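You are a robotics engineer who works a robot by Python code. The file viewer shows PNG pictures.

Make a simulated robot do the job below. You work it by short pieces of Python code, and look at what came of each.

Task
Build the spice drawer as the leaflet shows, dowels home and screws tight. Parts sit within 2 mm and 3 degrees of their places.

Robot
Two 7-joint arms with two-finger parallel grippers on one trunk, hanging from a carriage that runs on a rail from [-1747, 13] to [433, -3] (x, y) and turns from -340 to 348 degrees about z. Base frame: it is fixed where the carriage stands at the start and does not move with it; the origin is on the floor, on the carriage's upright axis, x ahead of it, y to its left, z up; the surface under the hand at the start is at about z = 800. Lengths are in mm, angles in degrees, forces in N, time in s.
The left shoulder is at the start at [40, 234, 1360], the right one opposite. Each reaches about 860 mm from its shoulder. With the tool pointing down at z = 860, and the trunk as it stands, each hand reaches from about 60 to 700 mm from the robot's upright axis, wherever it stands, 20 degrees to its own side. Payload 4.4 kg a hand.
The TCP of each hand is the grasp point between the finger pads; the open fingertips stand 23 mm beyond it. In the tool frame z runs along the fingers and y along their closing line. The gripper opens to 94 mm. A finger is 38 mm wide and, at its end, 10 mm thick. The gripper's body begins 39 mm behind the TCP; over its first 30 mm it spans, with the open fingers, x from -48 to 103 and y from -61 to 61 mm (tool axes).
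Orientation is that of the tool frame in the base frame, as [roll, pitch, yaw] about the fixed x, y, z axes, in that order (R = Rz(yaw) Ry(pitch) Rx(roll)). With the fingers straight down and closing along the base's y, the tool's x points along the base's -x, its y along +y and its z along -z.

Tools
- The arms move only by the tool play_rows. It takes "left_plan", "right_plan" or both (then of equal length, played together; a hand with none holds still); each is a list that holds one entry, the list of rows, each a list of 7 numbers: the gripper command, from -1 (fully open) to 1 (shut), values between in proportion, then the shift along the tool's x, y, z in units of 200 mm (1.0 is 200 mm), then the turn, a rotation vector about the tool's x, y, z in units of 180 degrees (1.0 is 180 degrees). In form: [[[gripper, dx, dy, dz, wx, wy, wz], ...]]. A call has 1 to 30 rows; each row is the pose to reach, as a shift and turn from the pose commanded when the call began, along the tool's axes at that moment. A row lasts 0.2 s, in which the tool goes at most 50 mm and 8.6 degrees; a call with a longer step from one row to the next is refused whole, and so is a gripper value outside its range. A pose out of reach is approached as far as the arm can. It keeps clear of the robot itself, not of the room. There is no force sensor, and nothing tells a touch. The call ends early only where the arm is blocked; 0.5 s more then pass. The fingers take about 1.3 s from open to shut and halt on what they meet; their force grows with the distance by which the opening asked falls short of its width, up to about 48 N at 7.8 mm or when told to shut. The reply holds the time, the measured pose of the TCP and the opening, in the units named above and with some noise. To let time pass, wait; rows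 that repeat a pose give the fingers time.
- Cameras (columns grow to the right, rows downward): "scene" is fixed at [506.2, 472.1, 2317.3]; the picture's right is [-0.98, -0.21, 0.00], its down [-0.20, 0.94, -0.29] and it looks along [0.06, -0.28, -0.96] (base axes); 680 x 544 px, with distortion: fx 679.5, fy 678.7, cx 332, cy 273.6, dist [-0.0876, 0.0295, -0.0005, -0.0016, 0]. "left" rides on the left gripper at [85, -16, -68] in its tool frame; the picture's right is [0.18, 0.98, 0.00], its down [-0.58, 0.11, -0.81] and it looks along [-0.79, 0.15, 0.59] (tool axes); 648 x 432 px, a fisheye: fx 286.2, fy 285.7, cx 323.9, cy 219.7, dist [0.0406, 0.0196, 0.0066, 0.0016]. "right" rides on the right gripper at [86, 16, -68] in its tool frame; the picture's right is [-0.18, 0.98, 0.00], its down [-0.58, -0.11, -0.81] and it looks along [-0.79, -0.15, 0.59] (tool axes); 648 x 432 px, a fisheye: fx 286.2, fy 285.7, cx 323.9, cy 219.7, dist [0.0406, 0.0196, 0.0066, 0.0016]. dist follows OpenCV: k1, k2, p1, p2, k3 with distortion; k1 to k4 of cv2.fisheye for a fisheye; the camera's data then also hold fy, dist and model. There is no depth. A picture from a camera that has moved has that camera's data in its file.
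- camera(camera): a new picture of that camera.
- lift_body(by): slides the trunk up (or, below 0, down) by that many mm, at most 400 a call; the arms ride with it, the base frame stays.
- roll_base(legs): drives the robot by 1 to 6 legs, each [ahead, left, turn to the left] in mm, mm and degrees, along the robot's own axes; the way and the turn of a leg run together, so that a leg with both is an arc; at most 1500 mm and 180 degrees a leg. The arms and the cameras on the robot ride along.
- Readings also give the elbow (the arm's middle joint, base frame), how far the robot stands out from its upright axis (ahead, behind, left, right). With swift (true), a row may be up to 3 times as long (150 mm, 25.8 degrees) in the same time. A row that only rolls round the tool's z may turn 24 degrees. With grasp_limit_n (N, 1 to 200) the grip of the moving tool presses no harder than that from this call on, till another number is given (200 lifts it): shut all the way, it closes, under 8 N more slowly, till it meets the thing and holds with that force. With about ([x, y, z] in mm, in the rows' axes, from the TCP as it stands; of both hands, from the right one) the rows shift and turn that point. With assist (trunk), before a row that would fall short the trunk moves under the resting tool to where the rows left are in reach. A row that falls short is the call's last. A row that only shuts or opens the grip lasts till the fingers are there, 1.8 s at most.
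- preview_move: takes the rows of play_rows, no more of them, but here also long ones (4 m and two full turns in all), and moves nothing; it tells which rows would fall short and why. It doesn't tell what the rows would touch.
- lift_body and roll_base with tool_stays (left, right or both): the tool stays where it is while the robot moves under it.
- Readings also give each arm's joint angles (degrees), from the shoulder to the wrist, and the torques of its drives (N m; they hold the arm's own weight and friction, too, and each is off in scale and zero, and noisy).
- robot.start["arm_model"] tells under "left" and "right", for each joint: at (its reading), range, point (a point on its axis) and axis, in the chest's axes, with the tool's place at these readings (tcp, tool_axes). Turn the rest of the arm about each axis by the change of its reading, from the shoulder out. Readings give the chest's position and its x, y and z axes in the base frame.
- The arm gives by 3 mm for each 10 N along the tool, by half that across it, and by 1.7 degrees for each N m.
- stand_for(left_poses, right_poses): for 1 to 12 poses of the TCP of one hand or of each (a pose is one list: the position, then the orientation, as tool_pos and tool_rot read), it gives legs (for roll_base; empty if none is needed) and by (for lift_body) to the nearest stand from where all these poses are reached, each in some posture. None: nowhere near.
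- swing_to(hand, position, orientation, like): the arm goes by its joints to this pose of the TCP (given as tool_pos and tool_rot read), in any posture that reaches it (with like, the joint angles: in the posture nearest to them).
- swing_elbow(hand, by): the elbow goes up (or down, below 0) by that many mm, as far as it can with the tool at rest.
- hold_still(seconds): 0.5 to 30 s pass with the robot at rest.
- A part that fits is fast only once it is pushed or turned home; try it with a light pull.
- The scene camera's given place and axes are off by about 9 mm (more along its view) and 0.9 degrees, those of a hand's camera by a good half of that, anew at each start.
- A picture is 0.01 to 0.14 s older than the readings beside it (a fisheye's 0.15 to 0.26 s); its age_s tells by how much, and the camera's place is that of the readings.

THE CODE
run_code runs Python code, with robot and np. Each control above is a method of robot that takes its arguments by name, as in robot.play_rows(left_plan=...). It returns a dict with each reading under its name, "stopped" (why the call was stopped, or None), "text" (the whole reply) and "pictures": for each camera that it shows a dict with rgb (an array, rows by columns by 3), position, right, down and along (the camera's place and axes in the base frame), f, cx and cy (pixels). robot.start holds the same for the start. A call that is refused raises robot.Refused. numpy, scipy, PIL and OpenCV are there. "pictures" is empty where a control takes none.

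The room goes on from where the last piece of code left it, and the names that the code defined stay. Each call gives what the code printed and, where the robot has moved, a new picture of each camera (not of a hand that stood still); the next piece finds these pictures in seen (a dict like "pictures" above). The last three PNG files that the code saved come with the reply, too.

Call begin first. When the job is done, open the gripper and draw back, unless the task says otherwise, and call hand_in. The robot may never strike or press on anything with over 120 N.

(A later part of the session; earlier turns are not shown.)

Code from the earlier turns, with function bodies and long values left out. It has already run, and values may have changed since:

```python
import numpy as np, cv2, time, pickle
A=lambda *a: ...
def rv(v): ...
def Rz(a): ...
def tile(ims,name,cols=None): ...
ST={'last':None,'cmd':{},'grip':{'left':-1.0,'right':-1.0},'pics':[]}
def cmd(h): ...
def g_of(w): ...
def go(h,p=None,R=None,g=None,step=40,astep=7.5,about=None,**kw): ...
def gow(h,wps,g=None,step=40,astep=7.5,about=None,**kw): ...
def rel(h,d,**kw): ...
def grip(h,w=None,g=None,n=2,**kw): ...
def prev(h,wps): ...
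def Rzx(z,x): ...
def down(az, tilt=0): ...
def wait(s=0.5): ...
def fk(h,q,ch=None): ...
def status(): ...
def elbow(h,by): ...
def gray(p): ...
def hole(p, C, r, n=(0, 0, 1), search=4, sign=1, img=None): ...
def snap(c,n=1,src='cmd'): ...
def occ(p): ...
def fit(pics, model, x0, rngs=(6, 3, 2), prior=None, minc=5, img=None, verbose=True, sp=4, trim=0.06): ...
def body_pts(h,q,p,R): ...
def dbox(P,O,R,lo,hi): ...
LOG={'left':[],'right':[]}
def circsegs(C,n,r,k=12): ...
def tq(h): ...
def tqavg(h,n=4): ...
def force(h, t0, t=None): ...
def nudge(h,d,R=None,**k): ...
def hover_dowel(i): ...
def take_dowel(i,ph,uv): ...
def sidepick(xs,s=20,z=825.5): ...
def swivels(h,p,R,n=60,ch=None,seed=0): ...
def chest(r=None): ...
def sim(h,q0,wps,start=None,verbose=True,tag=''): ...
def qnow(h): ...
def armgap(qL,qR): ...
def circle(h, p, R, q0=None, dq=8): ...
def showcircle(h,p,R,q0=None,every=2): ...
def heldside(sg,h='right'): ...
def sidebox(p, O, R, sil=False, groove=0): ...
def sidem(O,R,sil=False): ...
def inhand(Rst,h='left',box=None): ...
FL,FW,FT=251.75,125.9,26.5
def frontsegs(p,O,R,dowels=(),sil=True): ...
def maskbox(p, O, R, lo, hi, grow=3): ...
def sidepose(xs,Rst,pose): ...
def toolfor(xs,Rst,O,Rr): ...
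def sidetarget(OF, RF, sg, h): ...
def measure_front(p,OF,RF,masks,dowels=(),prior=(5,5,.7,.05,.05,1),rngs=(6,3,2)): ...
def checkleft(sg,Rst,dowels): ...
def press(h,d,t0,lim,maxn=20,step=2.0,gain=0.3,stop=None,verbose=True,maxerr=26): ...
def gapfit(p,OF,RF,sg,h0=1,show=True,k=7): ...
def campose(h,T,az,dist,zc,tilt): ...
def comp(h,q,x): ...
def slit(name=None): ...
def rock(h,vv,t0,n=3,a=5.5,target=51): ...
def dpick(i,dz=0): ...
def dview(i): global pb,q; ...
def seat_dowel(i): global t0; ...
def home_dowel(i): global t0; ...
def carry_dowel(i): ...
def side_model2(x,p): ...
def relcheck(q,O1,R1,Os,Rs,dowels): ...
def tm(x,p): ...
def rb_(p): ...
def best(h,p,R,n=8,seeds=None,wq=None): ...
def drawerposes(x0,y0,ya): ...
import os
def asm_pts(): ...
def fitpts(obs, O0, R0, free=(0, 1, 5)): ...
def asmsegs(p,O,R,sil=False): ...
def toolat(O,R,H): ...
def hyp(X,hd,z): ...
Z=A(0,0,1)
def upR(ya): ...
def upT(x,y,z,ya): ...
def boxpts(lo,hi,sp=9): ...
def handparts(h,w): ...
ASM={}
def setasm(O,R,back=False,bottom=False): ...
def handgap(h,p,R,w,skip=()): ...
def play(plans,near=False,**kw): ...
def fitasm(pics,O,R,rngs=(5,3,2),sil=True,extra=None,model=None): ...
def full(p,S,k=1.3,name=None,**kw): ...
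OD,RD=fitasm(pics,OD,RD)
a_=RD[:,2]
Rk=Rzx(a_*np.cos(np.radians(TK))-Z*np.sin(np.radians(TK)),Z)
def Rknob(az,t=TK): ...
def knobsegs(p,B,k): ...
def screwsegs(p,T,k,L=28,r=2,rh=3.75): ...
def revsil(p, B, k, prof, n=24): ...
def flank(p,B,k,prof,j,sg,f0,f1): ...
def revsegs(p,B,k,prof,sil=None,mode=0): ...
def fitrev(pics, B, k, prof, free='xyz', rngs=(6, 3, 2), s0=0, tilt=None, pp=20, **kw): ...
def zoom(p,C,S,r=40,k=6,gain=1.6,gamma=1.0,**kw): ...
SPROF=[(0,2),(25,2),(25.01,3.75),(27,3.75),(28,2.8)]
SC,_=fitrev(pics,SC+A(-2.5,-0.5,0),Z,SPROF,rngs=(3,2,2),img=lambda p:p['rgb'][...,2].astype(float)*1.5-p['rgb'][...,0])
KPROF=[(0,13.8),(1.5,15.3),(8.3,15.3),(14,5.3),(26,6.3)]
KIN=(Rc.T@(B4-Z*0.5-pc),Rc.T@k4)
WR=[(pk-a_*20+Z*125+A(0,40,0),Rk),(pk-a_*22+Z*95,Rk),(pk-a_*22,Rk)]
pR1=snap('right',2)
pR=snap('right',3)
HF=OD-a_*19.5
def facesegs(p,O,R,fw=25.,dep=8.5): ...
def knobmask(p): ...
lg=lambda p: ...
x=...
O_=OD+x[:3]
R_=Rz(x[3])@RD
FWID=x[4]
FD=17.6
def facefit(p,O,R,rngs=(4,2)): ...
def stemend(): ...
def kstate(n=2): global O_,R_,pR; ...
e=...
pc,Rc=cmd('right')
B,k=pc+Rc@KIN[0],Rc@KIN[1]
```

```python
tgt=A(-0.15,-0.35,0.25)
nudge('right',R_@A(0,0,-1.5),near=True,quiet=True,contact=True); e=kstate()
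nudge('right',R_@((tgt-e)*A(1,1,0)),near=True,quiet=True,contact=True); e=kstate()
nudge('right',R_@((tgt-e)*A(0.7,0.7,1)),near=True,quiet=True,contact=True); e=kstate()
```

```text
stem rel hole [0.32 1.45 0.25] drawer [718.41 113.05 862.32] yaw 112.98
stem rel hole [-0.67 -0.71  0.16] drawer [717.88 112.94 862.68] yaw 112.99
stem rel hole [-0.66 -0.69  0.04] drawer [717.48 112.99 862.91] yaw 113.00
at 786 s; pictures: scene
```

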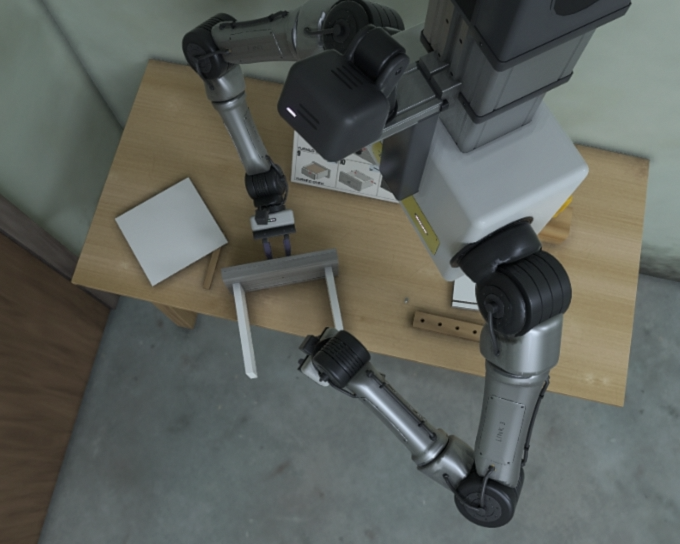

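```python
for i in range(5):
    d=tgt-e
    if max(abs(d[:2]))<0.22 and d[2]<0.08: break
    nudge('right',R_@(d*A(0.7,0.7,0.8)),near=True,quiet=True,contact=True); e=kstate()
pc,Rc=cmd('right'); B,k=pc+Rc@KIN[0],Rc@KIN[1]
zoom(pR,stemend(),revsegs(pR,B,k,KPROF)+circsegs(O_-R_[:,2]*FD,R_[:,2],6.3),(70,50),8,gain=4).save('a.png')
status()
```

```text
stem rel hole [ 0.32 -0.77  0.25] drawer [718.07 113.2  863.23] yaw 112.99
stem rel hole [0.37 0.16 0.25] drawer [718.41 113.34 862.59] yaw 112.99
stem rel hole [-0.73  0.03  0.06] drawer [717.66 113.23 862.37] yaw 113.00
stem rel hole [-0.73  0.06  0.07] drawer [717.23 113.2  862.07] yaw 113.00
stem rel hole [ 0.28 -1.05  0.24] drawer [717.8  113.41 862.89] yaw 112.99
left t=791.3 pos [ 593.5  292.1 1039.2] err [-0.3  0.3  0. ] rerr [0.12 0.06 0.03] open 40.4 q [22, 43, -59, 134, 38, -83, 11] 
   elbow [253.6, 463.3, 1143.1] tq [8.48, 5.22, 6.77, 6.76, -0.34, 0.11, 0.26]
right t=791.3 pos [740.6  60.6 865.4] err [ 0.53 -0.44 -0.16] rerr [ 0.29 -0.17 -0.09] open 30.5 q [44, 45, -123, 92, -121, -34, -20] 
   elbow [907.9, -226.2, 1190.1] tq [9.65, 3.22, 2.14, 4.41, -0.02, -1.17, -0.32]
robot [428.6, -5.3, 39.4] chest [428.4, -4.9, 1409.3]
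at 791 s; pictures: scene, a.png
```

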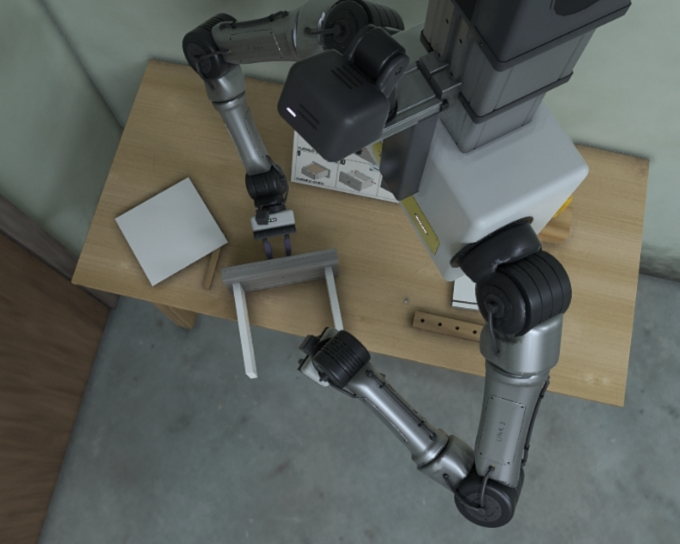

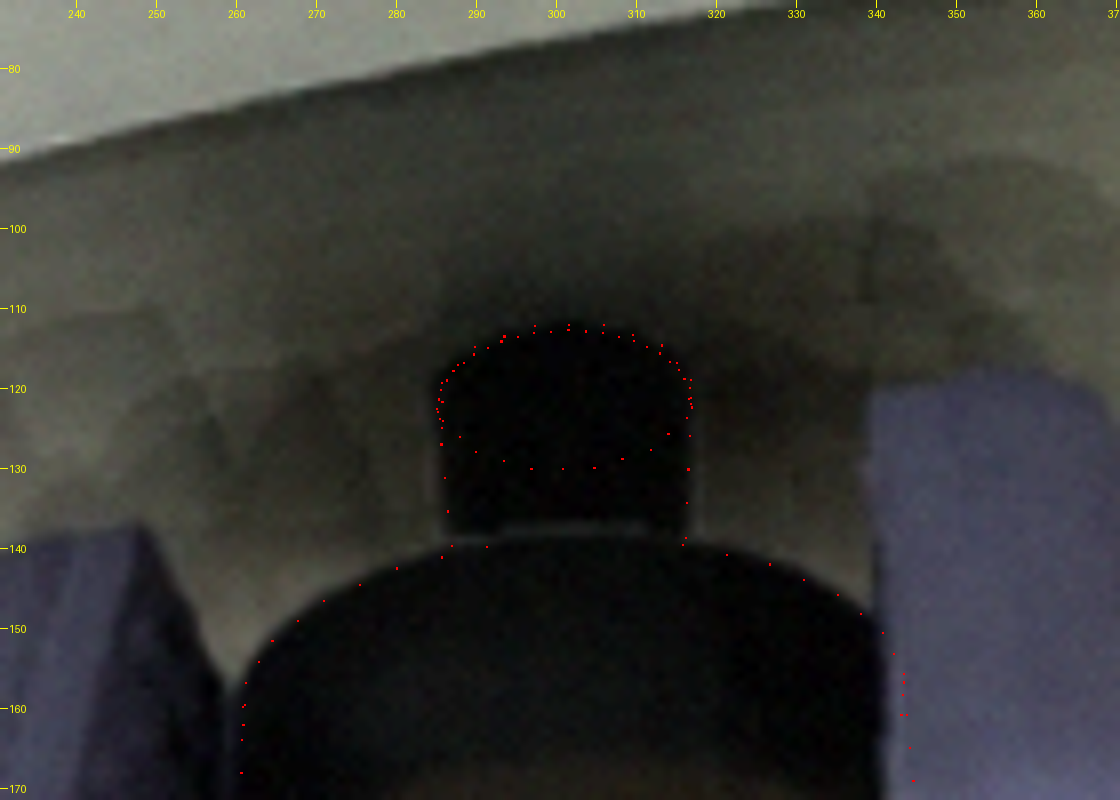

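```python
rs=np.random.RandomState(3)
Rbase=cmd('right')[1]; hist=[]
for i in range(14):
    d=tgt-e
    if max(abs(d[:2]))<0.3 and d[2]<0.12: break
    S0=stemend(); hist.append(R_.T@S0+d)
    want=R_@np.mean(hist[-6:],0)
    Rn=rv(rs.randn(3)*0.15)@Rbase
    pn=want-Rn@(KIN[0]+26*KIN[1])
    nudge('right',pn-cmd('right')[0],R=Rn,near=True,quiet=True,contact=True); e=kstate()
```

```text
stem rel hole [0.56 0.17 0.18] drawer [718.39 113.74 862.37] yaw 113.12
stem rel hole [ 0.04 -0.52  0.22] drawer [718.14 114.45 862.8 ] yaw 113.11
at 794 s; pictures: scene
```

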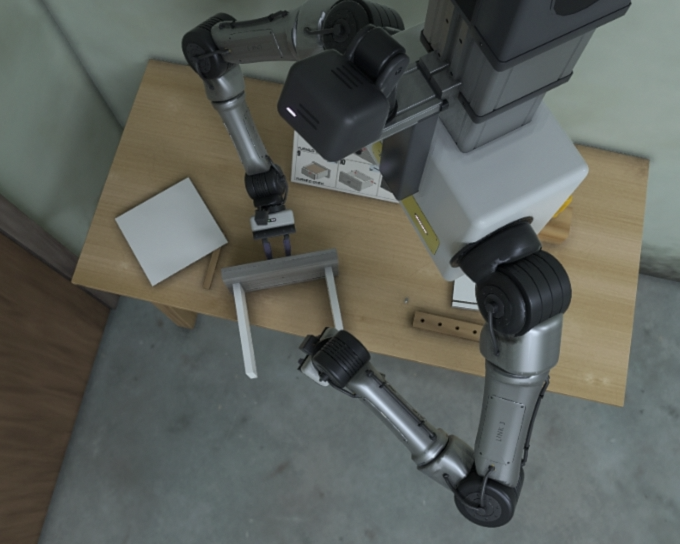

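```python
OD,RD=O_.copy(),R_.copy(); a_=RD[:,2]; u_=RD[:,0]; setasm(OD,RD)
def armasm(h,q):
    p,R,_=fk(h,q); return min((round(dbox(P,*o)-r),n,k) for P,r,n in body_pts(h,q,p,R) if n in('upper','elbow','fore','wrist') for k,o in ASM.items())
def forepts(h,q):
    J=fk(h,q)[2]; return min((round(dbox(J[3]+(J[5]-J[3])*t,*o)-48),k) for t in np.linspace(0,1,21) for k,o in ASM.items())
SH=A(10,0,19.5)
for TS in (15,22):
    Rs=Rzx(-a_*np.cos(np.radians(TS))-Z*np.sin(np.radians(TS)),Z); Rp=down(150,TS)
    pp=SC*A(1,1,0)+Z*827-Rp@SH; pin=OD+a_*8.9-Rs@SH
    q=sim('left',qnow('left'),[(pp+Z*120,Rp),(pp,Rp),(pp+Z*140,Rp),(A(600,200,1010),down(220,-10)),(pin+a_*60+Z*110,Rs),(pin+a_*35,Rs),(pin,Rs)])
    print(TS,armasm('left',q),forepts('left',q),handgap('left',pin,Rs,7.5)[:4])
```

```text
left [443.  90. 968.] q [-1, 36, -85, 138, -3, -88, 16] elb [ 184.  347. 1087.] clr 191 body/table e 0 mg 3
 left [443.  90. 848.] q [-2, 34, -85, 116, -3, -67, 18] elb [ 187.  341. 1083.] clr 71 body/table e 0 mg 17
 left [443.  90. 988.] q [-1, 35, -85, 141, -3, -92, 16] elb [ 186.  345. 1085.] clr 118 body/table e 0 mg 3
 left [ 600.  200. 1010.] q [19, 21, -61, 123, 40, -114, 76] elb [ 347.  369. 1075.] clr 181 elbow/table e 0 mg 1
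 left [683. 198. 968.] q [-1, 5, -20, 94, 79, -87, 92] elb [ 315.  231. 1035.] clr 150 body/table e 0 mg 4
 left [693. 175. 858.] q [2, 0, -21, 69, 78, -81, 72] elb [ 350.  222. 1036.] clr 39 body/table e 0 mg 23
 left [706. 142. 858.] q [2, -2, -23, 68, 76, -79, 73] elb [ 359.  205. 1037.] clr 35 hand/table e 0 mg 21
15 (8, 'fore', 'sideB') (6, 'sideB') [(3.2, 'finger', 'front'), (21.9, 'palm', 'table'), (33.9, 'finger', 'table'), (34.1, 'palm', 'sideA')]
 left [441.  92. 969.] q [-5, 40, -83, 138, -6, -77, 15] elb [ 157.  352. 1102.] clr 179 cam/table e 0 mg 3
 left [441.  92. 849.] q [-5, 37, -83, 116, -7, -58, 17] elb [ 166.  342. 1093.] clr 59 cam/table e 0 mg 16
 left [441.  92. 989.] q [-5, 39, -83, 142, -6, -81, 15] elb [ 158.  351. 1100.] clr 105 cam/table e 0 mg 2
 left [ 600.  200. 1010.] q [19, 21, -61, 123, 40, -114, 76] elb [ 347.  369. 1075.] clr 177 elbow/table e 0 mg 1
 left [683. 198. 971.] q [-1, 5, -21, 98, 72, -87, 97] elb [ 313.  234. 1035.] clr 154 elbow/table e 0 mg 4
 left [692. 175. 861.] q [1, 1, -23, 75, 72, -79, 78] elb [ 341.  222. 1035.] clr 48 body/table e 0 mg 24
 left [706. 143. 861.] q [1, -1, -25, 74, 69, -77, 79] elb [ 350.  205. 1036.] clr 48 body/table e 0 mg 22
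22 (21, 'fore', 'sideB') (20, 'sideB') [(2.3, 'finger', 'front'), (30.9, 'palm', 'table'), (34.1, 'palm', 'sideA'), (34.1, 'palm', 'sideB')]
at 794 s; pictures: none, as the robot has not moved
```

```python
TS=20; Rp=down(150,TS); pp=SC*A(1,1,0)+Z*827-Rp@SH
go('left',pp+Z*100+A(0,20,0),Rp,g=g_of(30),quiet=True)
go('left',pp+Z*22,Rp,step=20); wait(0.5); p1=snap('left',3)
sv=lambda p:p['rgb'][...,2].astype(float)*1.5-p['rgb'][...,0]
S1,_=fitrev([p1],SC,Z,SPROF,free='xy',rngs=(5,3,2),img=sv); print(S1)
zoom(p1,S1+Z*15,revsegs(p1,S1,Z,SPROF),(70,55),8,gain=1.5).save('a.png')
```

```text
left t=797.1 pos [440.6  90.  872.4] err [-0.6  -1.23  1.66] rerr [-0.13 -0.04  0.17] open 30.4 q [-6, 37, -81, 120, -5, -64, 15] 
fit [-0.68  0.26 -0.    0.   -0.  ] n 85 med px 0.74
[438.16  92.86 800.51]
at 798 s; pictures: scene, left, a.png
```

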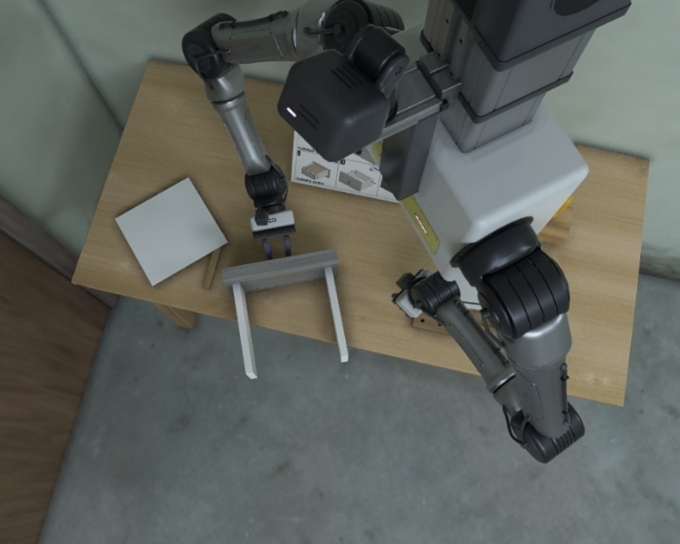

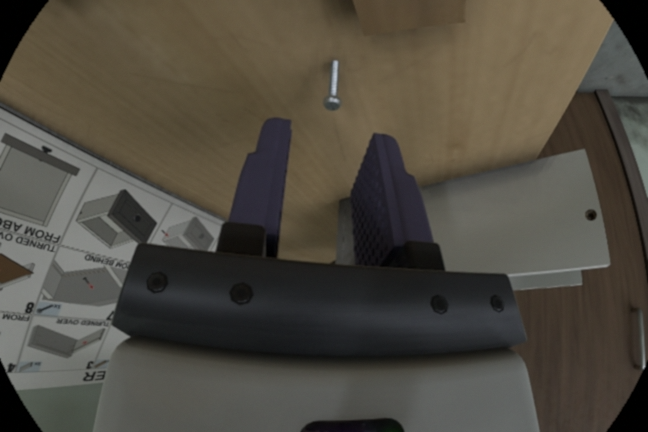

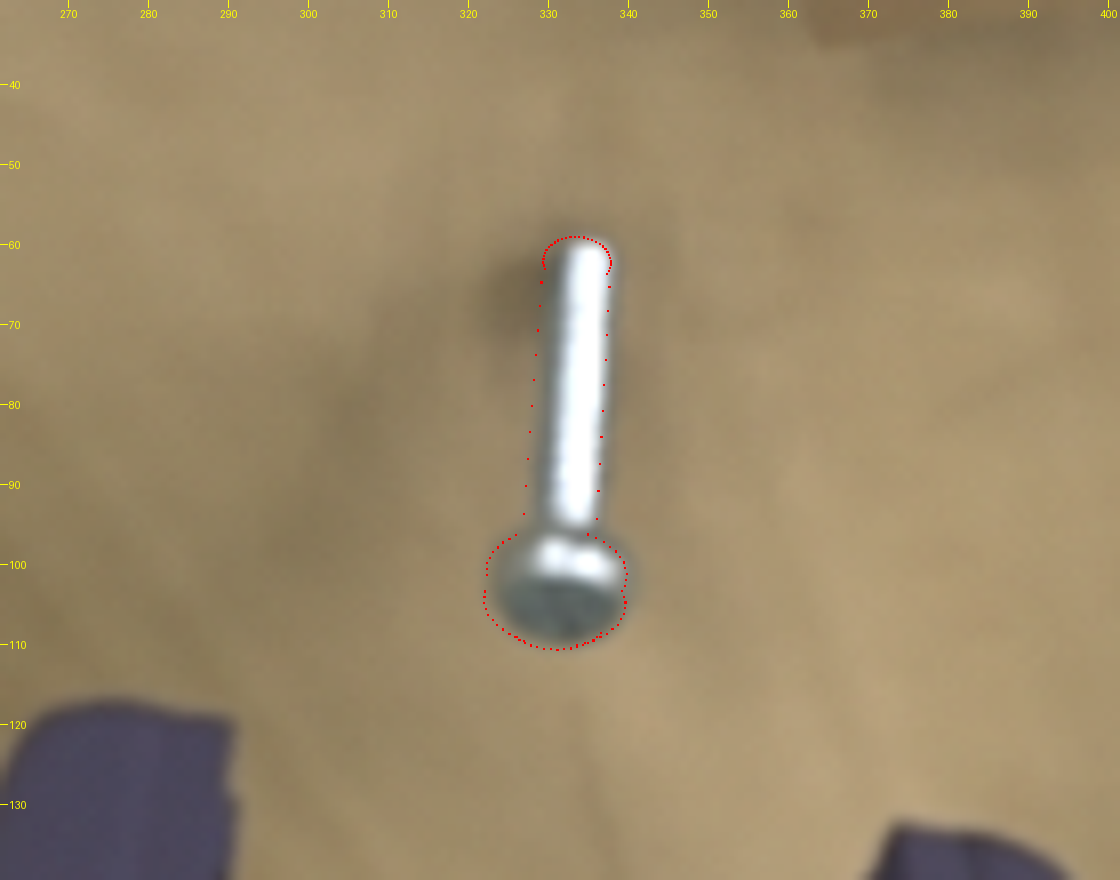

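```python
def chroma(p): a=cv2.GaussianBlur(p['rgb'].astype(np.float32),(0,0),0.7)+3; return 150*np.log(a[...,2]/a[...,0])
S1,_=fitrev([p1],S1,Z,SPROF,free='xy',rngs=(4,3,2),img=chroma); print(S1)
im0=zoom(p1,S1+Z*15,revsegs(p1,S1,Z,SPROF),(45,45),8,gain=1.5)
go('left',S1*A(1,1,0)+Z*827-Rp@SH,Rp,step=6); wait(0.5); p2=snap('left',3)
S2,_=fitrev([p2],S1,Z,SPROF,free='xy',rngs=(4,3,2),img=chroma); pc,Rc=cmd('left'); print(S2,Rc.T@(S2+Z*26.5-pc))
tile([im0,zoom(p2,S2+Z*15,revsegs(p2,S2,Z,SPROF),(70,45),8,gain=1.5)],'a.png')
```

```text
fit [-0.03  0.55 -0.    0.    0.  ] n 106 med px 0.60
[438.13  93.4  800.51]
left t=798.7 pos [441.6  92.5 850.1] err [1.11 0.46 1.36] rerr [-0.08  0.05  0.17] open 30.4 q [-6, 36, -81, 116, -5, -61, 15] 
fit [-1.84  0.46 -0.    0.    0.  ] n 106 med px 0.89
[436.29  93.87 800.51] [11.71 -0.52 18.87]
at 799 s; pictures: scene, left
```

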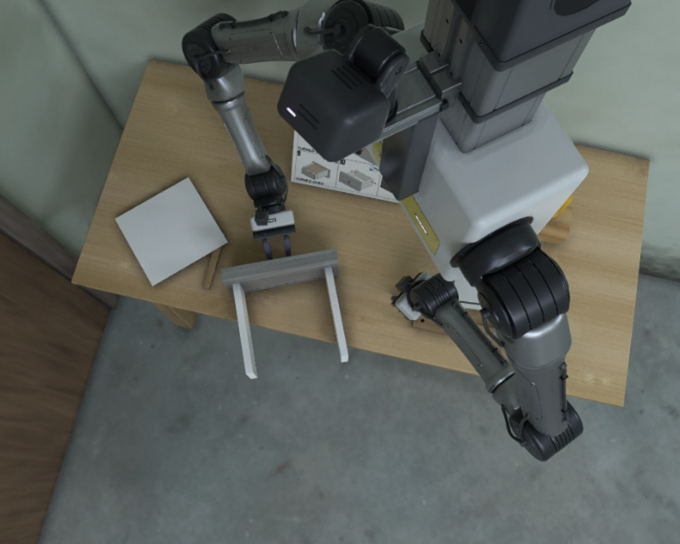

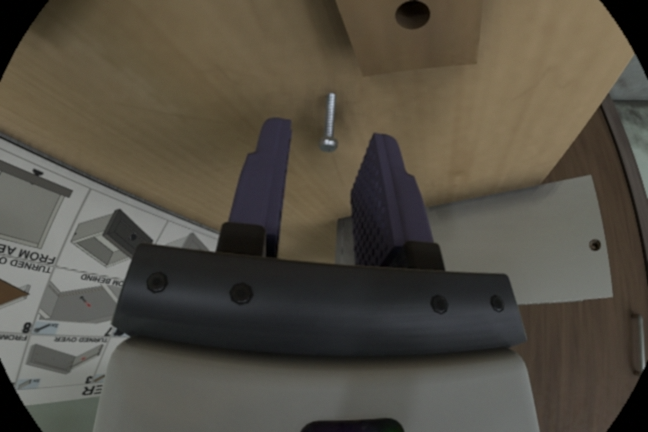

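```python
S3,_=fitrev([p2],S2,Z,SPROF,free='xyz',rngs=(3,2,2),img=chroma); print(S3,Rc.T@(S3+Z*26.5-pc))
S4,_=fitrev([p1,p2],S2,Z,SPROF,free='xyz',rngs=(3,2,2),img=chroma); print(S4,Rc.T@(S4+Z*26.5-pc))
print([(m[0]-c[0]).round(1) for c,m in LOG['left']])
tile([im0,zoom(p2,S2+Z*15,revsegs(p2,S3,Z,SPROF),(70,45),8,gain=1.5)],'b.png');
```

```text
fit [ 4.06 -1.57 -3.17  0.    0.  ] n 109 med px 0.31
fit [ 4.08 -1.58 -3.18  0.    0.  ] n 109 med px 0.31
[440.37  92.29 797.33] [ 8.74  0.15 23.34]
fit [ 5.72 -2.11 -4.13 -0.    0.  ] n 215 med px 0.39
fit [ 5.75 -2.12 -4.15 -0.    0.  ] n 214 med px 0.39
[442.04  91.75 796.36] [ 7.46  0.52 24.83]
[array([0., 0., 0.]), array([-0.1, -0.3,  0.4]), array([-0.6, -1.2,  1.7]), array([1.1, 0.5, 1.4])]
at 799 s; pictures: none, as the robot has not moved
```

View b.png

```text
The path b.png is not an absolute path, it should start with `/`. Maybe you meant /b.png?
```

```python
print(os.getcwd())
nudge('left',A(0,0,-2.2)); wait(0.5); p3=snap('left',4)
S5,_=fitrev([p3],A(439,92.8,798.6),Z,SPROF,free='xy',rngs=(3,2,2),img=chroma); pc,Rc=cmd('left'); print(S5,Rc.T@(S5+Z*26.5-pc))
zoom(p3,S5+Z*15,revsegs(p3,S5,Z,SPROF),(70,50),8,gain=1.5).save('c.png')
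```

```text
/workdir/runs/start0
left t=799.7 pos [441.2  91.9 848.3] err [ 0.71 -0.14  1.76] rerr [-0.08  0.05  0.17] open 30.4 q [-6, 36, -81, 116, -5, -60, 15] 
fit [-0.04  0.14 -0.    0.    0.  ] n 110 med px 0.42
fit [-0.04  0.14 -0.    0.    0.  ] n 110 med px 0.42
[438.96  92.94 798.6 ] [ 9.01  0.01 19.54]
at 800 s; pictures: scene, c.png
```

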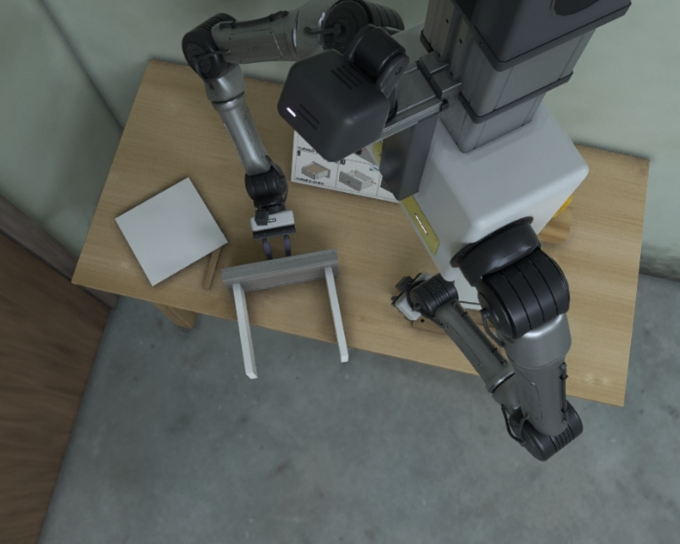

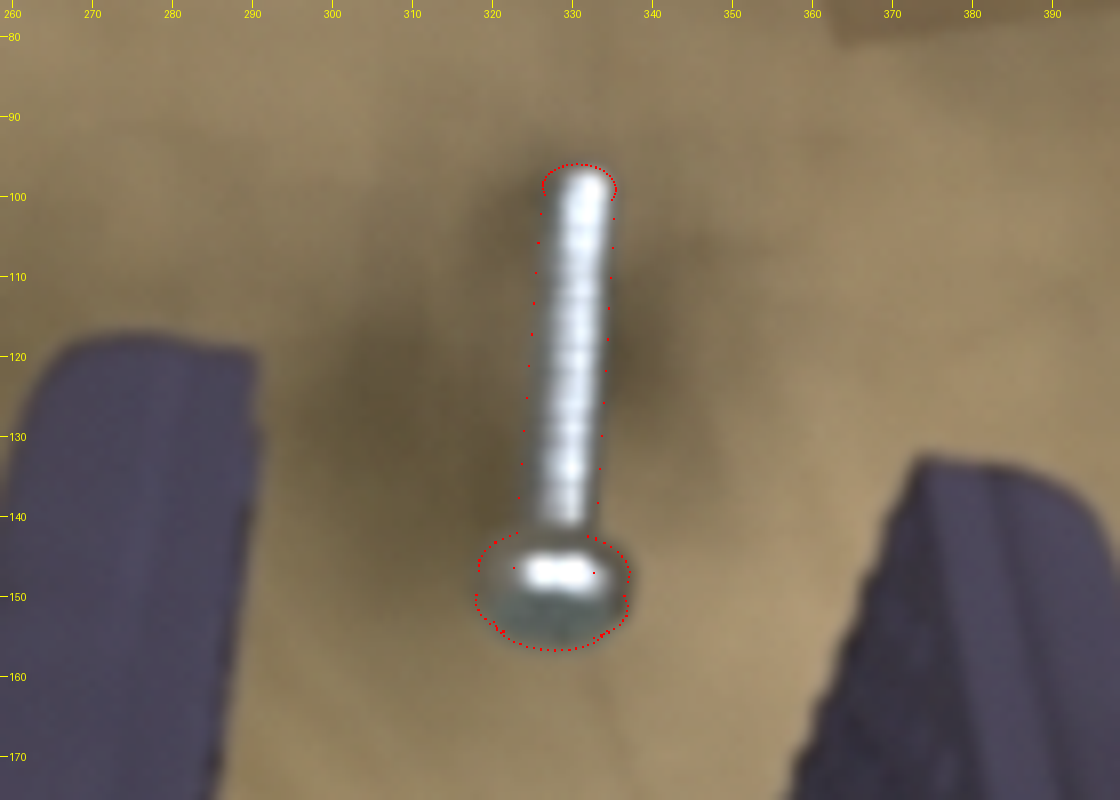

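```python
grip('left',13); wait(0.5); p4=snap('left',2)
grip('left',g=1,grasp_limit_n=20); wait(0.5); p5=snap('left',2)
rel('left',A(0,0,15),step=5); wait(0.5); p6=snap('left',3)
pc,Rc=cmd('left')
tile([zoom(p4,S5+Z*15,revsegs(p4,S5,Z,SPROF),(40,50),6),zoom(p5,S5+Z*15,revsegs(p5,S5,Z,SPROF),(40,50),6),zoom(p6,S5+Z*30,revsegs(p6,S5+Z*15,Z,SPROF),(40,50),6)],'a.png')
```

```text
left t=801.4 pos [441.2  91.7 848.2] err [ 0.71 -0.34  1.66] rerr [-0.08  0.05  0.17] open 13.3 q [-6, 36, -81, 116, -5, -60, 15] 
left t=803.1 pos [440.8  92.4 847.8] err [0.31 0.36 1.26] rerr [-0.08  0.05  0.17] open 6.5 q [-6, 36, -81, 116, -5, -60, 15] 
left t=804.7 pos [439.9  93.  862. ] err [-0.59  0.96  0.46] rerr [-0.08  0.05  0.17] open 6.5 q [-6, 37, -81, 119, -5, -62, 15]
at 805 s; pictures: scene, left, a.png
```

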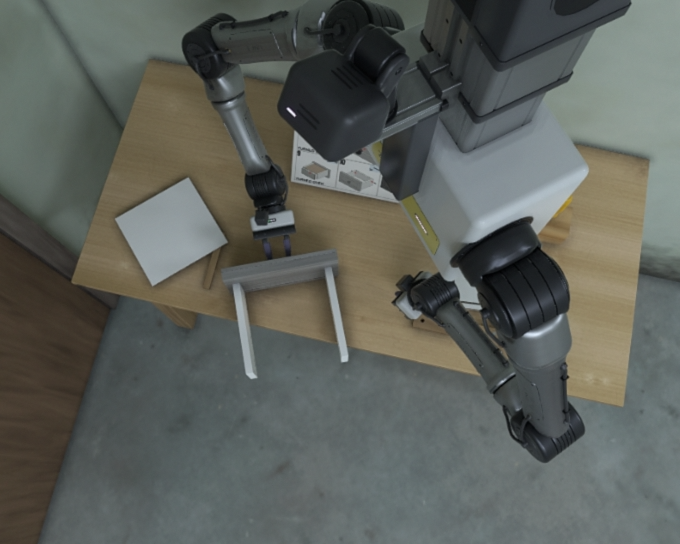

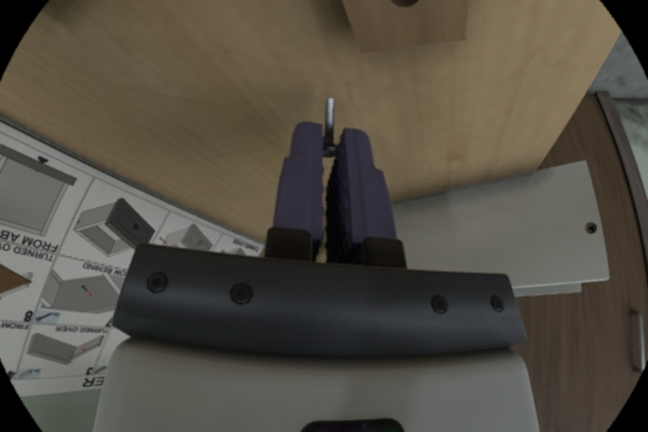

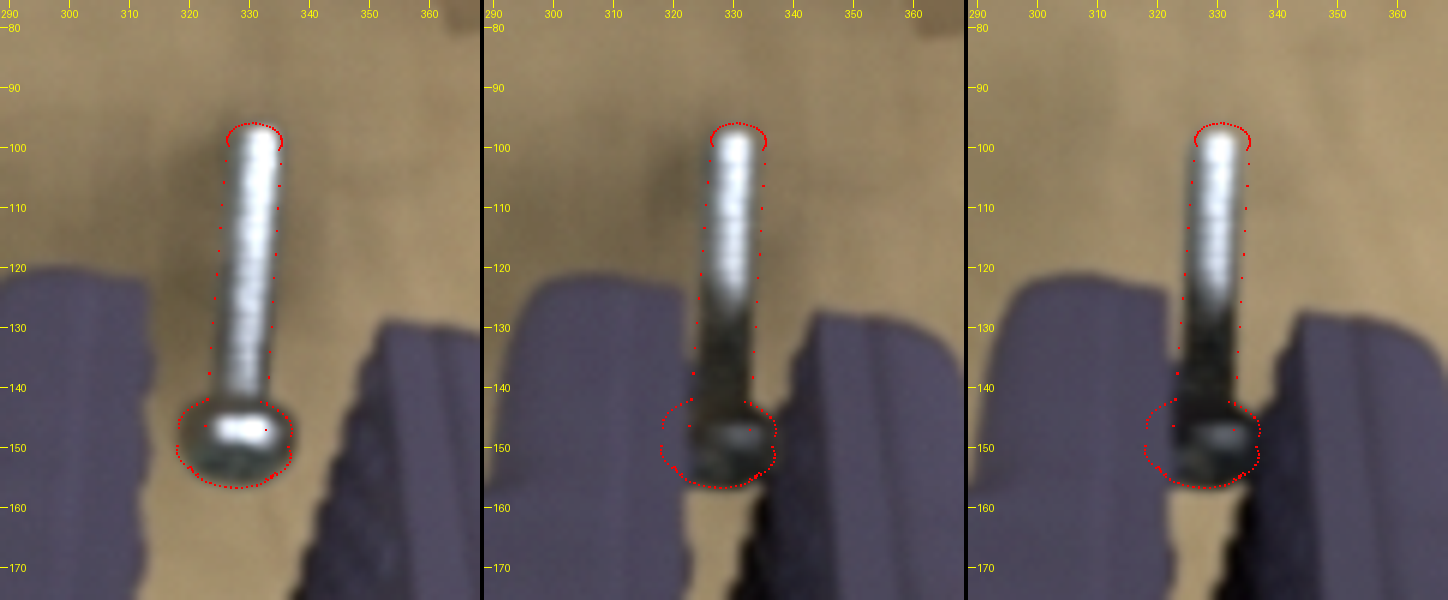

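```python
SIN=(Rc.T@(S5+Z*15+Z*0.4-pc)*A(1,0,1)+A(0,-0.15,0),Rc.T@(-Z)); print(SIN)
Rs=Rzx(-a_*np.cos(np.radians(TS))-Z*np.sin(np.radians(TS)),Z); print(Rs@SIN[1],-a_)
def tipat(T,R=None): R=Rs if R is None else R; return T-R@SIN[0]
W=[(cmd('left')[0]+A(10,20,60),Rp),(A(560,200,960),down(190,10)),(A(630,220,965),Rzx(-a_-Z*1.2,u_+Z*0.5)),(tipat(OD+a_*45+Z*100),Rs)]
q=sim('left',qnow('left'),W+[(tipat(OD+a_*20),Rs)]); prev('left',W)
gow('left',W,step=30,astep=7); status()
showcircle('left',tipat(OD-a_*17.6),Rs,None,2)
```

```text
(array([17.93, -0.15, 44.07]), array([0.34, 0.  , 0.94]))
[ 0.39 -0.92 -0.  ] [ 0.39 -0.92 -0.  ]
 left [450. 112. 922.] q [-4, 40, -80, 130, -2, -71, 13] elb [ 162.  359. 1102.] clr 106 cam/table e 0 mg 14
 left [560. 200. 960.] q [2, 27, -59, 128, 10, -97, 35] elb [ 240.  330. 1063.] clr 150 cam/table e 0 mg 13
 left [630. 220. 965.] q [0, 18, -32, 113, 52, -87, 42] elb [ 266.  295. 1048.] clr 163 body/table e 0 mg 18
 left [682. 200. 961.] q [-3, 1, -15, 95, 70, -92, 92] elb [ 324.  207. 1034.] clr 148 body/table e 0 mg 22
 left [691. 177. 861.] q [0, -2, -17, 73, 69, -84, 75] elb [ 349.  203. 1036.] clr 47 body/table e 0 mg 21
every row is in reach
left t=811.4 pos [681.8 199.9 962.3] err [0.12 0.39 1.28] rerr [0.17 0.11 0.3 ] open 6.5 q [-2, 1, -17, 95, 70, -91, 93] 
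left t=811.4 pos [681.8 199.9 962.3] err [0.12 0.39 1.28] rerr [0.17 0.11 0.3 ] open 6.5 q [-2, 1, -17, 95, 70, -91, 93] 
   elbow [321.9, 210.3, 1034.9] tq [5.85, -3.1, 2.39, 8.42, 0.57, -0.06, 0.21]
right t=811.4 pos [741.5  61.4 867.3] err [ 0.86 -0.77  1.11] rerr [ 0.15  0.1  -0.11] open 30.0 q [44, 45, -123, 93, -121, -34, -20] 
   elbow [909.1, -226.5, 1191.4] tq [9.38, 3.3, 3.07, 3.49, -0.1, -1.18, -0.24]
robot [428.6, -5.3, 39.4] chest [428.4, -4.8, 1409.4]
   [42, 18, -107, 73, 162, -30, 50] [ 439.  417. 1130.] 46 hand/table mg 2
   [36, 19, -96, 73, 145, -33, 60] [ 415.  406. 1112.] 46 hand/table mg 19
   [29, 19, -84, 73, 128, -38, 70] [ 391.  386. 1092.] 46 hand/table mg 36
   [21, 17, -71, 73, 113, -45, 76] [ 369.  357. 1072.] 46 hand/table mg 40
   [14, 14, -56, 73, 99, -54, 80] [ 352.  316. 1054.] 46 hand/table mg 37
   [7, 8, -41, 73, 86, -65, 80] [ 345.  268. 1041.] 46 hand/table mg 31
   [2, 0, -27, 73, 74, -75, 78] [ 350.  215. 1036.] 46 hand/table mg 23
   [-2, -9, -13, 73, 61, -85, 74] [ 368.  164. 1040.] 46 hand/table mg 14
   [-3, -18, 1, 73, 48, -94, 68] [ 397.  121. 1053.] 46 hand/table mg 5
at 811 s; pictures: scene, left
```

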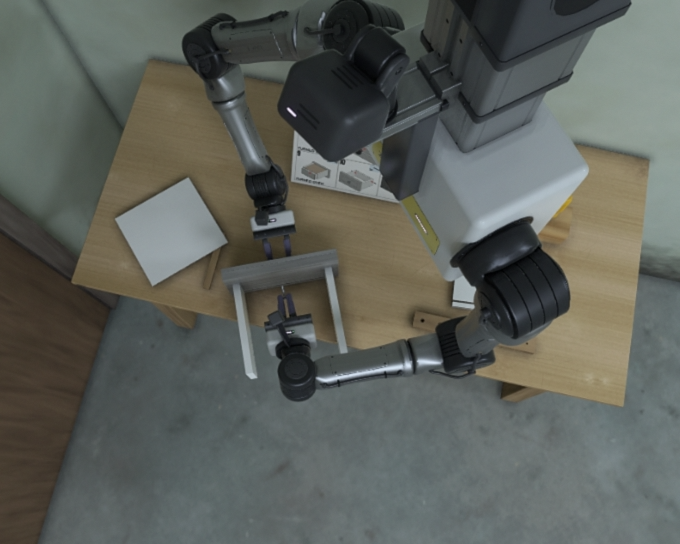

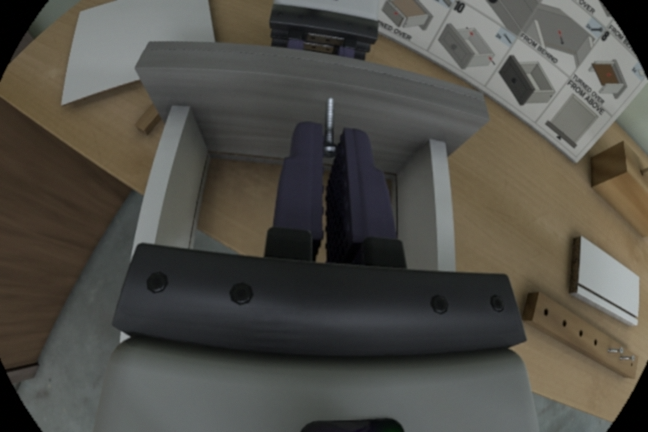

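```python
elbow('left',50)
e=kstate(); im0=zoom(pR,stemend(),revsegs(pR,B,k,KPROF),(70,50),5,gain=3)
q=sim('left',qnow('left'),[(tipat(OD+a_*25),Rs),(tipat(OD-a_*17),Rs)]); print(forepts('left',q))
go('left',tipat(OD+a_*25+Z*10),Rs,step=20); go('left',tipat(OD+a_*12),Rs,step=6); wait(0.5); p=snap('left',3)
print(forepts('left',qnow('left')))
im0.save('b.png')
def screwin(h='left'):
    pc,Rc=cmd(h); return pc+Rc@SIN[0],-Rc@SIN[1]
full(p,asmsegs(p,OD,RD)+circsegs(OD,a_,2.3)+revsegs(p,*screwin(),SPROF),2,'a.png');
```

```text
left t=813.0 pos [681.8 199.7 962.3] err [0.12 0.19 1.28] rerr [0.09 0.04 0.29] open 6.5 q [16, 26, -54, 95, 98, -56, 96] 
  elbow [303.4, 384.6, 1079.8] None
stem rel hole [ 0.42 -0.58 -0.3 ] drawer [718.29 115.08 862.86] yaw 113.08
 left [690. 181. 861.] q [14, 17, -54, 74, 101, -58, 78] elb [ 336.  335. 1058.] clr 47 body/table e 0 mg 40
 left [706. 142. 861.] q [14, 14, -56, 73, 99, -55, 80] elb [ 351.  316. 1053.] clr 46 hand/table e 0 mg 37
(26, 'sideB')
left t=814.8 pos [688.  181.8 871. ] err [-1.53  0.68 -0.02] rerr [-0.01  0.03  0.1 ] open 6.5 q [14, 18, -54, 76, 100, -57, 80] 
left t=815.8 pos [694.  169.9 861.9] err [-0.63  0.74  0.88] rerr [0.2  0.05 0.08] open 6.5 q [14, 16, -54, 74, 100, -57, 79] 
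(34, 'sideB')
at 816 s; pictures: scene, left, b.png, a.png
```

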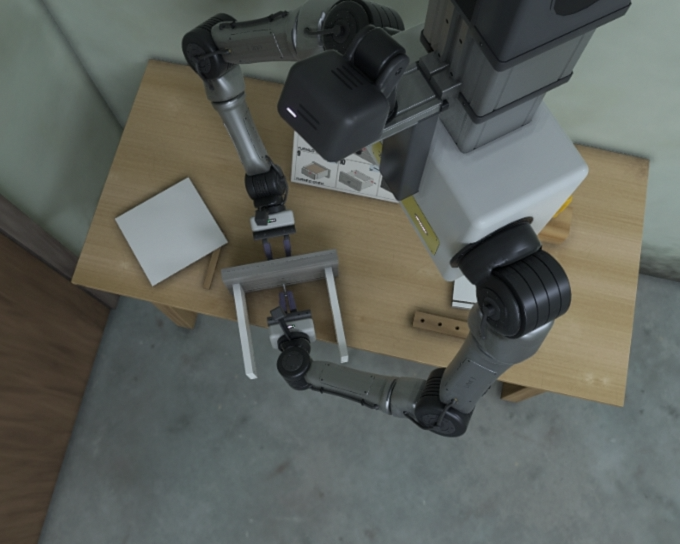

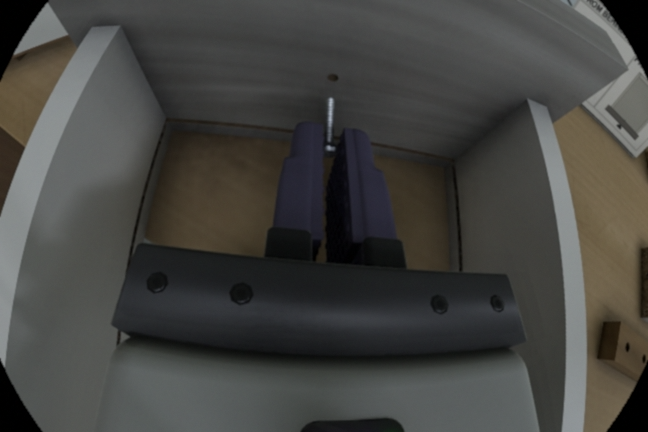

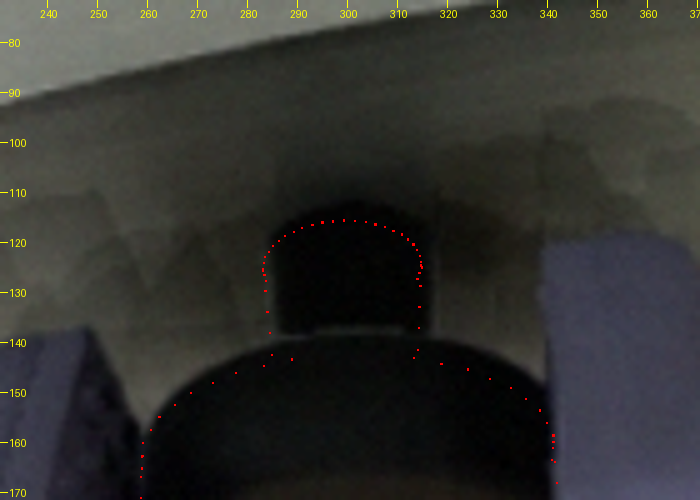

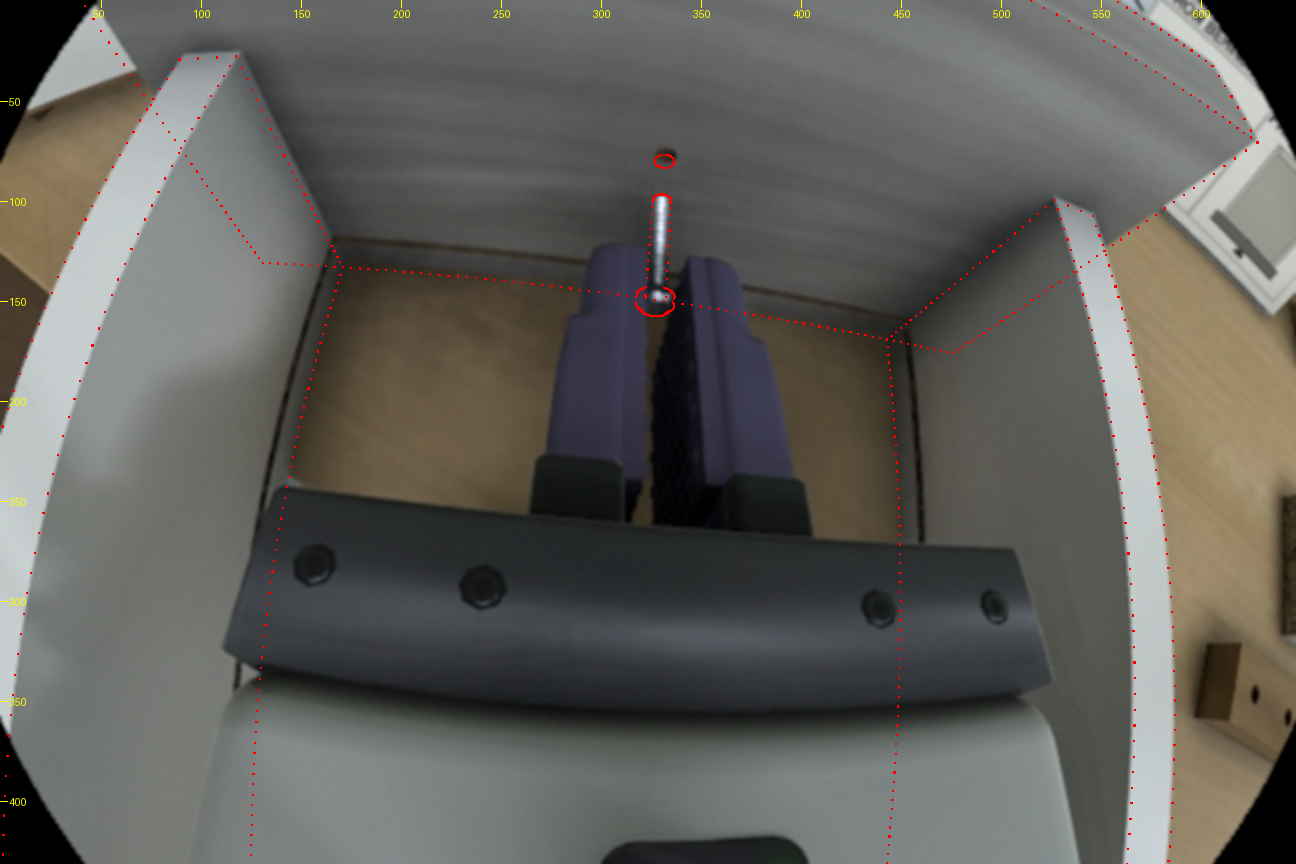

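```python
def insegs(p,O,R,sil=True):
    L=lambda u,v,w:O+R@A(u,v,w); S=[]
    for s in (-1,1):
        S+=[(L(s*95.1,22.25,0),L(s*95.1,22.25,200),0),(L(s*109.9,22.25,0),L(s*109.9,22.25,200),0),(L(s*95.1,22.25,0),L(s*109.9,22.25,0),0),
            (L(s*95.1,-50.3,3),L(s*95.1,-50.3,200),'d'),(L(s*95.1,-62.95,3),L(s*95.1,-62.95,100),0),(L(s*FL/2,-30,0),L(s*FL/2,60,0),0)]
    S+=[(L(-93,-62.95,0),L(93,-62.95,0),0)]
    return S
OL,RL=OD.copy(),RD.copy()
def lstate(n=3,findhole=True):
    global OL,RL,p,HL
    wait(0.5); p=snap('left',n)
    x=fit([p],lambda x,p:insegs(p,OL+x[:3],Rz(x[3])@RL),[0,0,0,0],rngs=(5,3,2),img=lg,verbose=False); OL=OL+x[:3]; RL=Rz(x[3])@RL
    if findhole:
        h_=hole(p,OL,2.3,RL[:,2],img=lg(p)); HL=RL.T@(h_[0]-OL); print('hole',HL,'r %.2f'%h_[1])
    e=RL.T@(screwin()[0]-OL)-HL; print('tip rel hole',e,'OL',OL,'yaw %.2f'%np.degrees(np.arctan2(RL[1,2],RL[0,2]))); return e
el=lstate()
full(p,insegs(p,OL,RL),1.5,'a.png')
nudge('left',RL@(A(0,0,5)-el),quiet=True,near=True); el=lstate()
zoom(p,OL,revsegs(p,*screwin(),SPROF)+circsegs(OL+RL@HL,RL[:,2],2.3),(35,45),10,gain=2).save('b.png')
```

```text
hole [0.07 0.48 0.  ] r 2.36
tip rel hole [-0.22 -0.28 14.06] OL [718.73 112.47 862.6 ] yaw 112.78
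hole [0.3  0.08 0.  ] r 2.50
tip rel hole [0.02 0.04 4.71] OL [718.84 112.84 862.96] yaw 112.77
at 818 s; pictures: scene, left, a.png, b.png
```

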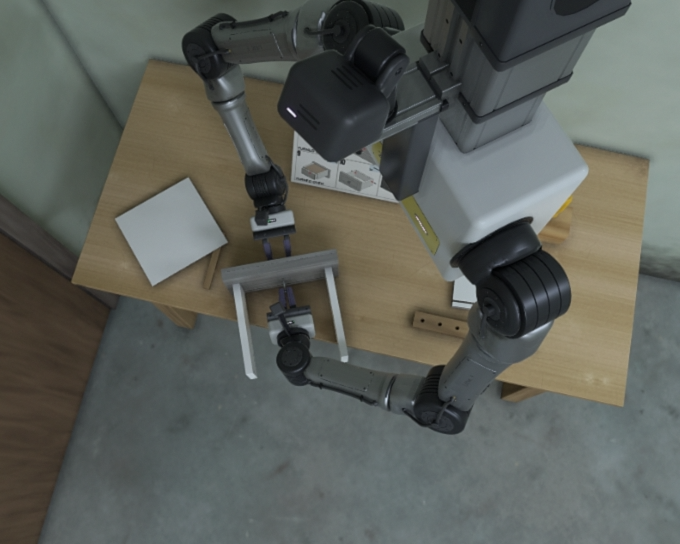

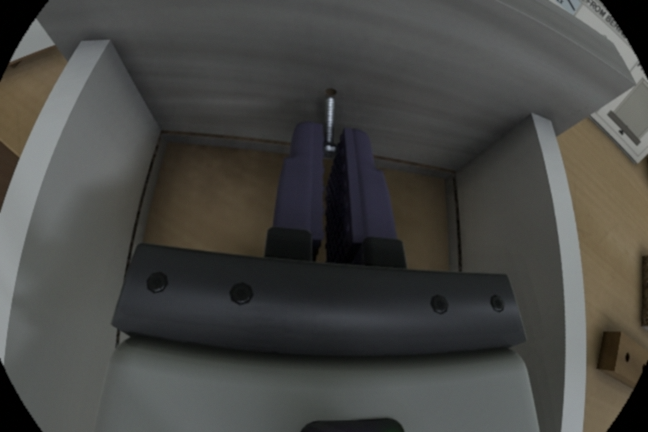

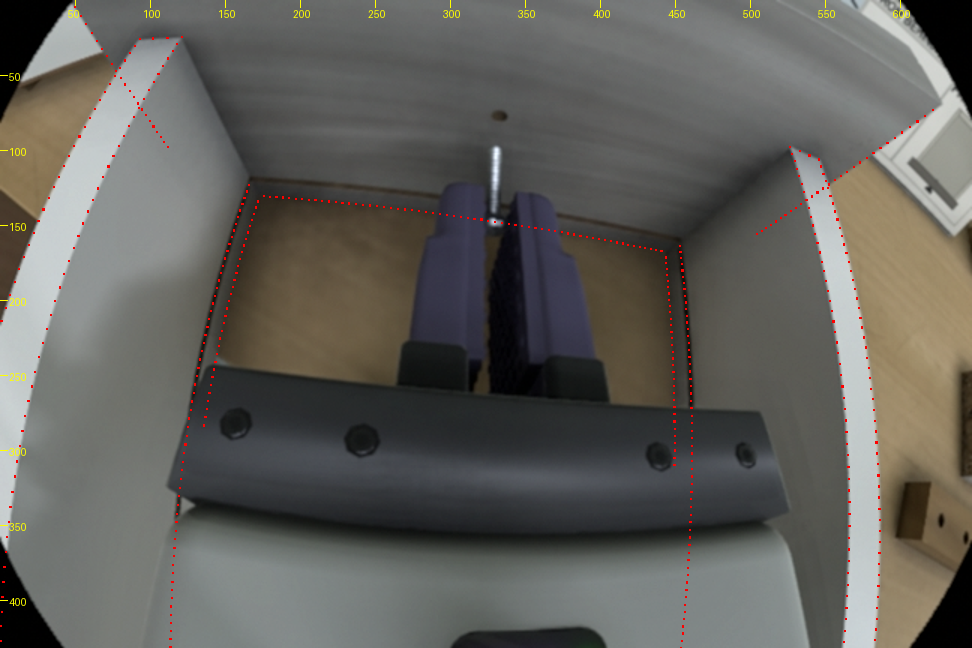

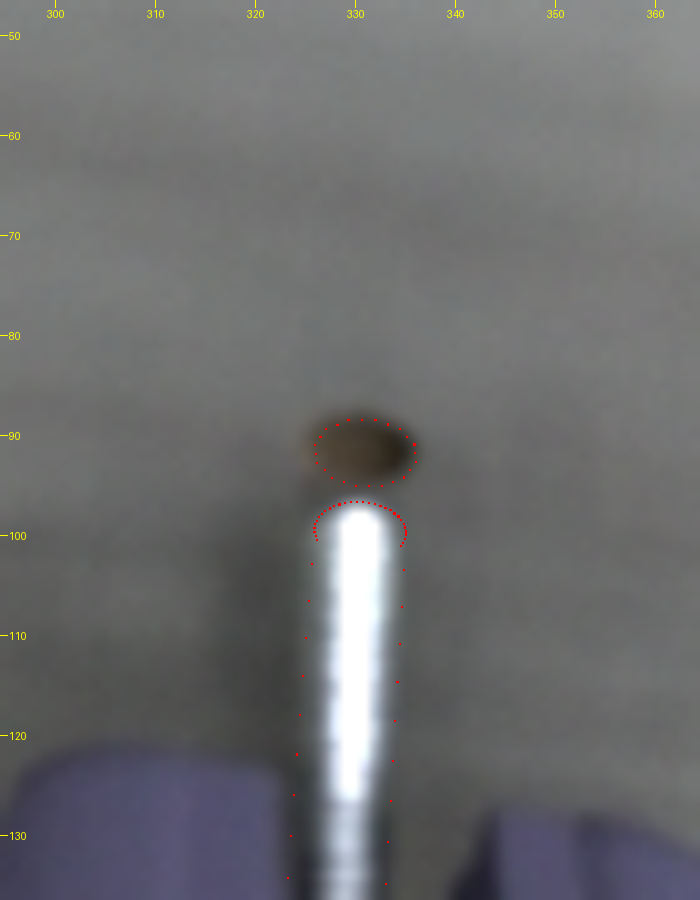

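```python
def kservo(tol=0.3,n=14):
    e=kstate(); hist=[]
    for i in range(n):
        d=tgt-e
        if max(abs(d[:2]))<tol and d[2]<0.12: return e
        hist.append(R_.T@stemend()+d); want=R_@np.mean(hist[-6:],0)
        Rn=rv(rs.randn(3)*0.15)@Rbase
        nudge('right',want-Rn@(KIN[0]+26*KIN[1])-cmd('right')[0],R=Rn,near=True,quiet=True,contact=True); e=kstate()
    return e
e=kservo()
HL=A(0.1,0.2,0); el=lstate(findhole=False); t0=tqavg('left',4); ims=[]
for w in (2.5,1.0,-0.5,-2,-3.5):
    nudge('left',RL@((A(0,0,w)-el)*A(0.6,0.6,1)),quiet=True,near=True,contact=True); el=lstate(2,False); F=RL.T@force('left',t0)[:3]; print('   F',F.round(1))
    ims.append(zoom(p,OL,revsegs(p,*screwin(),SPROF),(22,40),7,gain=2))
    if F[2]<-5: break
tile(ims,'a.png');
```

```text
stem rel hole [ 0.4  -0.6  -0.17] drawer [718.33 114.96 862.88] yaw 113.07
stem rel hole [-0.11 -0.5  -0.44] drawer [718.04 115.58 863.03] yaw 113.27
stem rel hole [-0.24  0.15  0.19] drawer [717.85 116.54 862.46] yaw 113.35
stem rel hole [-1.13  0.28  0.29] drawer [717.05 116.84 862.16] yaw 112.93
stem rel hole [ 1.12 -0.76 -2.7 ] drawer [718.26 116.42 863.04] yaw 112.96
stem rel hole [ 1.42 -0.6  -2.59] drawer [718.49 117.36 862.96] yaw 113.13
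stem rel hole [0.18 0.31 0.2 ] drawer [718.27 116.65 862.1 ] yaw 113.09
stem rel hole [0.38 0.07 0.22] drawer [718.5  116.35 862.21] yaw 113.22
stem rel hole [-0.36 -0.05  0.19] drawer [717.66 118.05 862.19] yaw 113.12
tip rel hole [ 0.36 -0.05  2.92] OL [718.29 114.53 862.94] yaw 112.74
tip rel hole [0.45 0.49 2.23] OL [718.47 114.9  862.43] yaw 112.77
   F [ 0.3  0.3 -0.1]
tip rel hole [-0.39  0.42  1.02] OL [717.95 114.66 862.2 ] yaw 112.78
   F [1.8 1.9 0.1]
tip rel hole [-0.31 -0.58 -0.06] OL [717.98 114.2  862.95] yaw 112.75
   F [ 0.8  0.1 -0.7]
tip rel hole [ 0.23  0.2  -2.59] OL [718.08 114.88 862.52] yaw 112.78
   F [0.1 0.2 0.5]
tip rel hole [-0.49 -0.02 -3.22] OL [717.65 114.39 862.62] yaw 112.78
   F [-0.5 -0.9 -0.6]
at 835 s; pictures: scene, left, a.png
```

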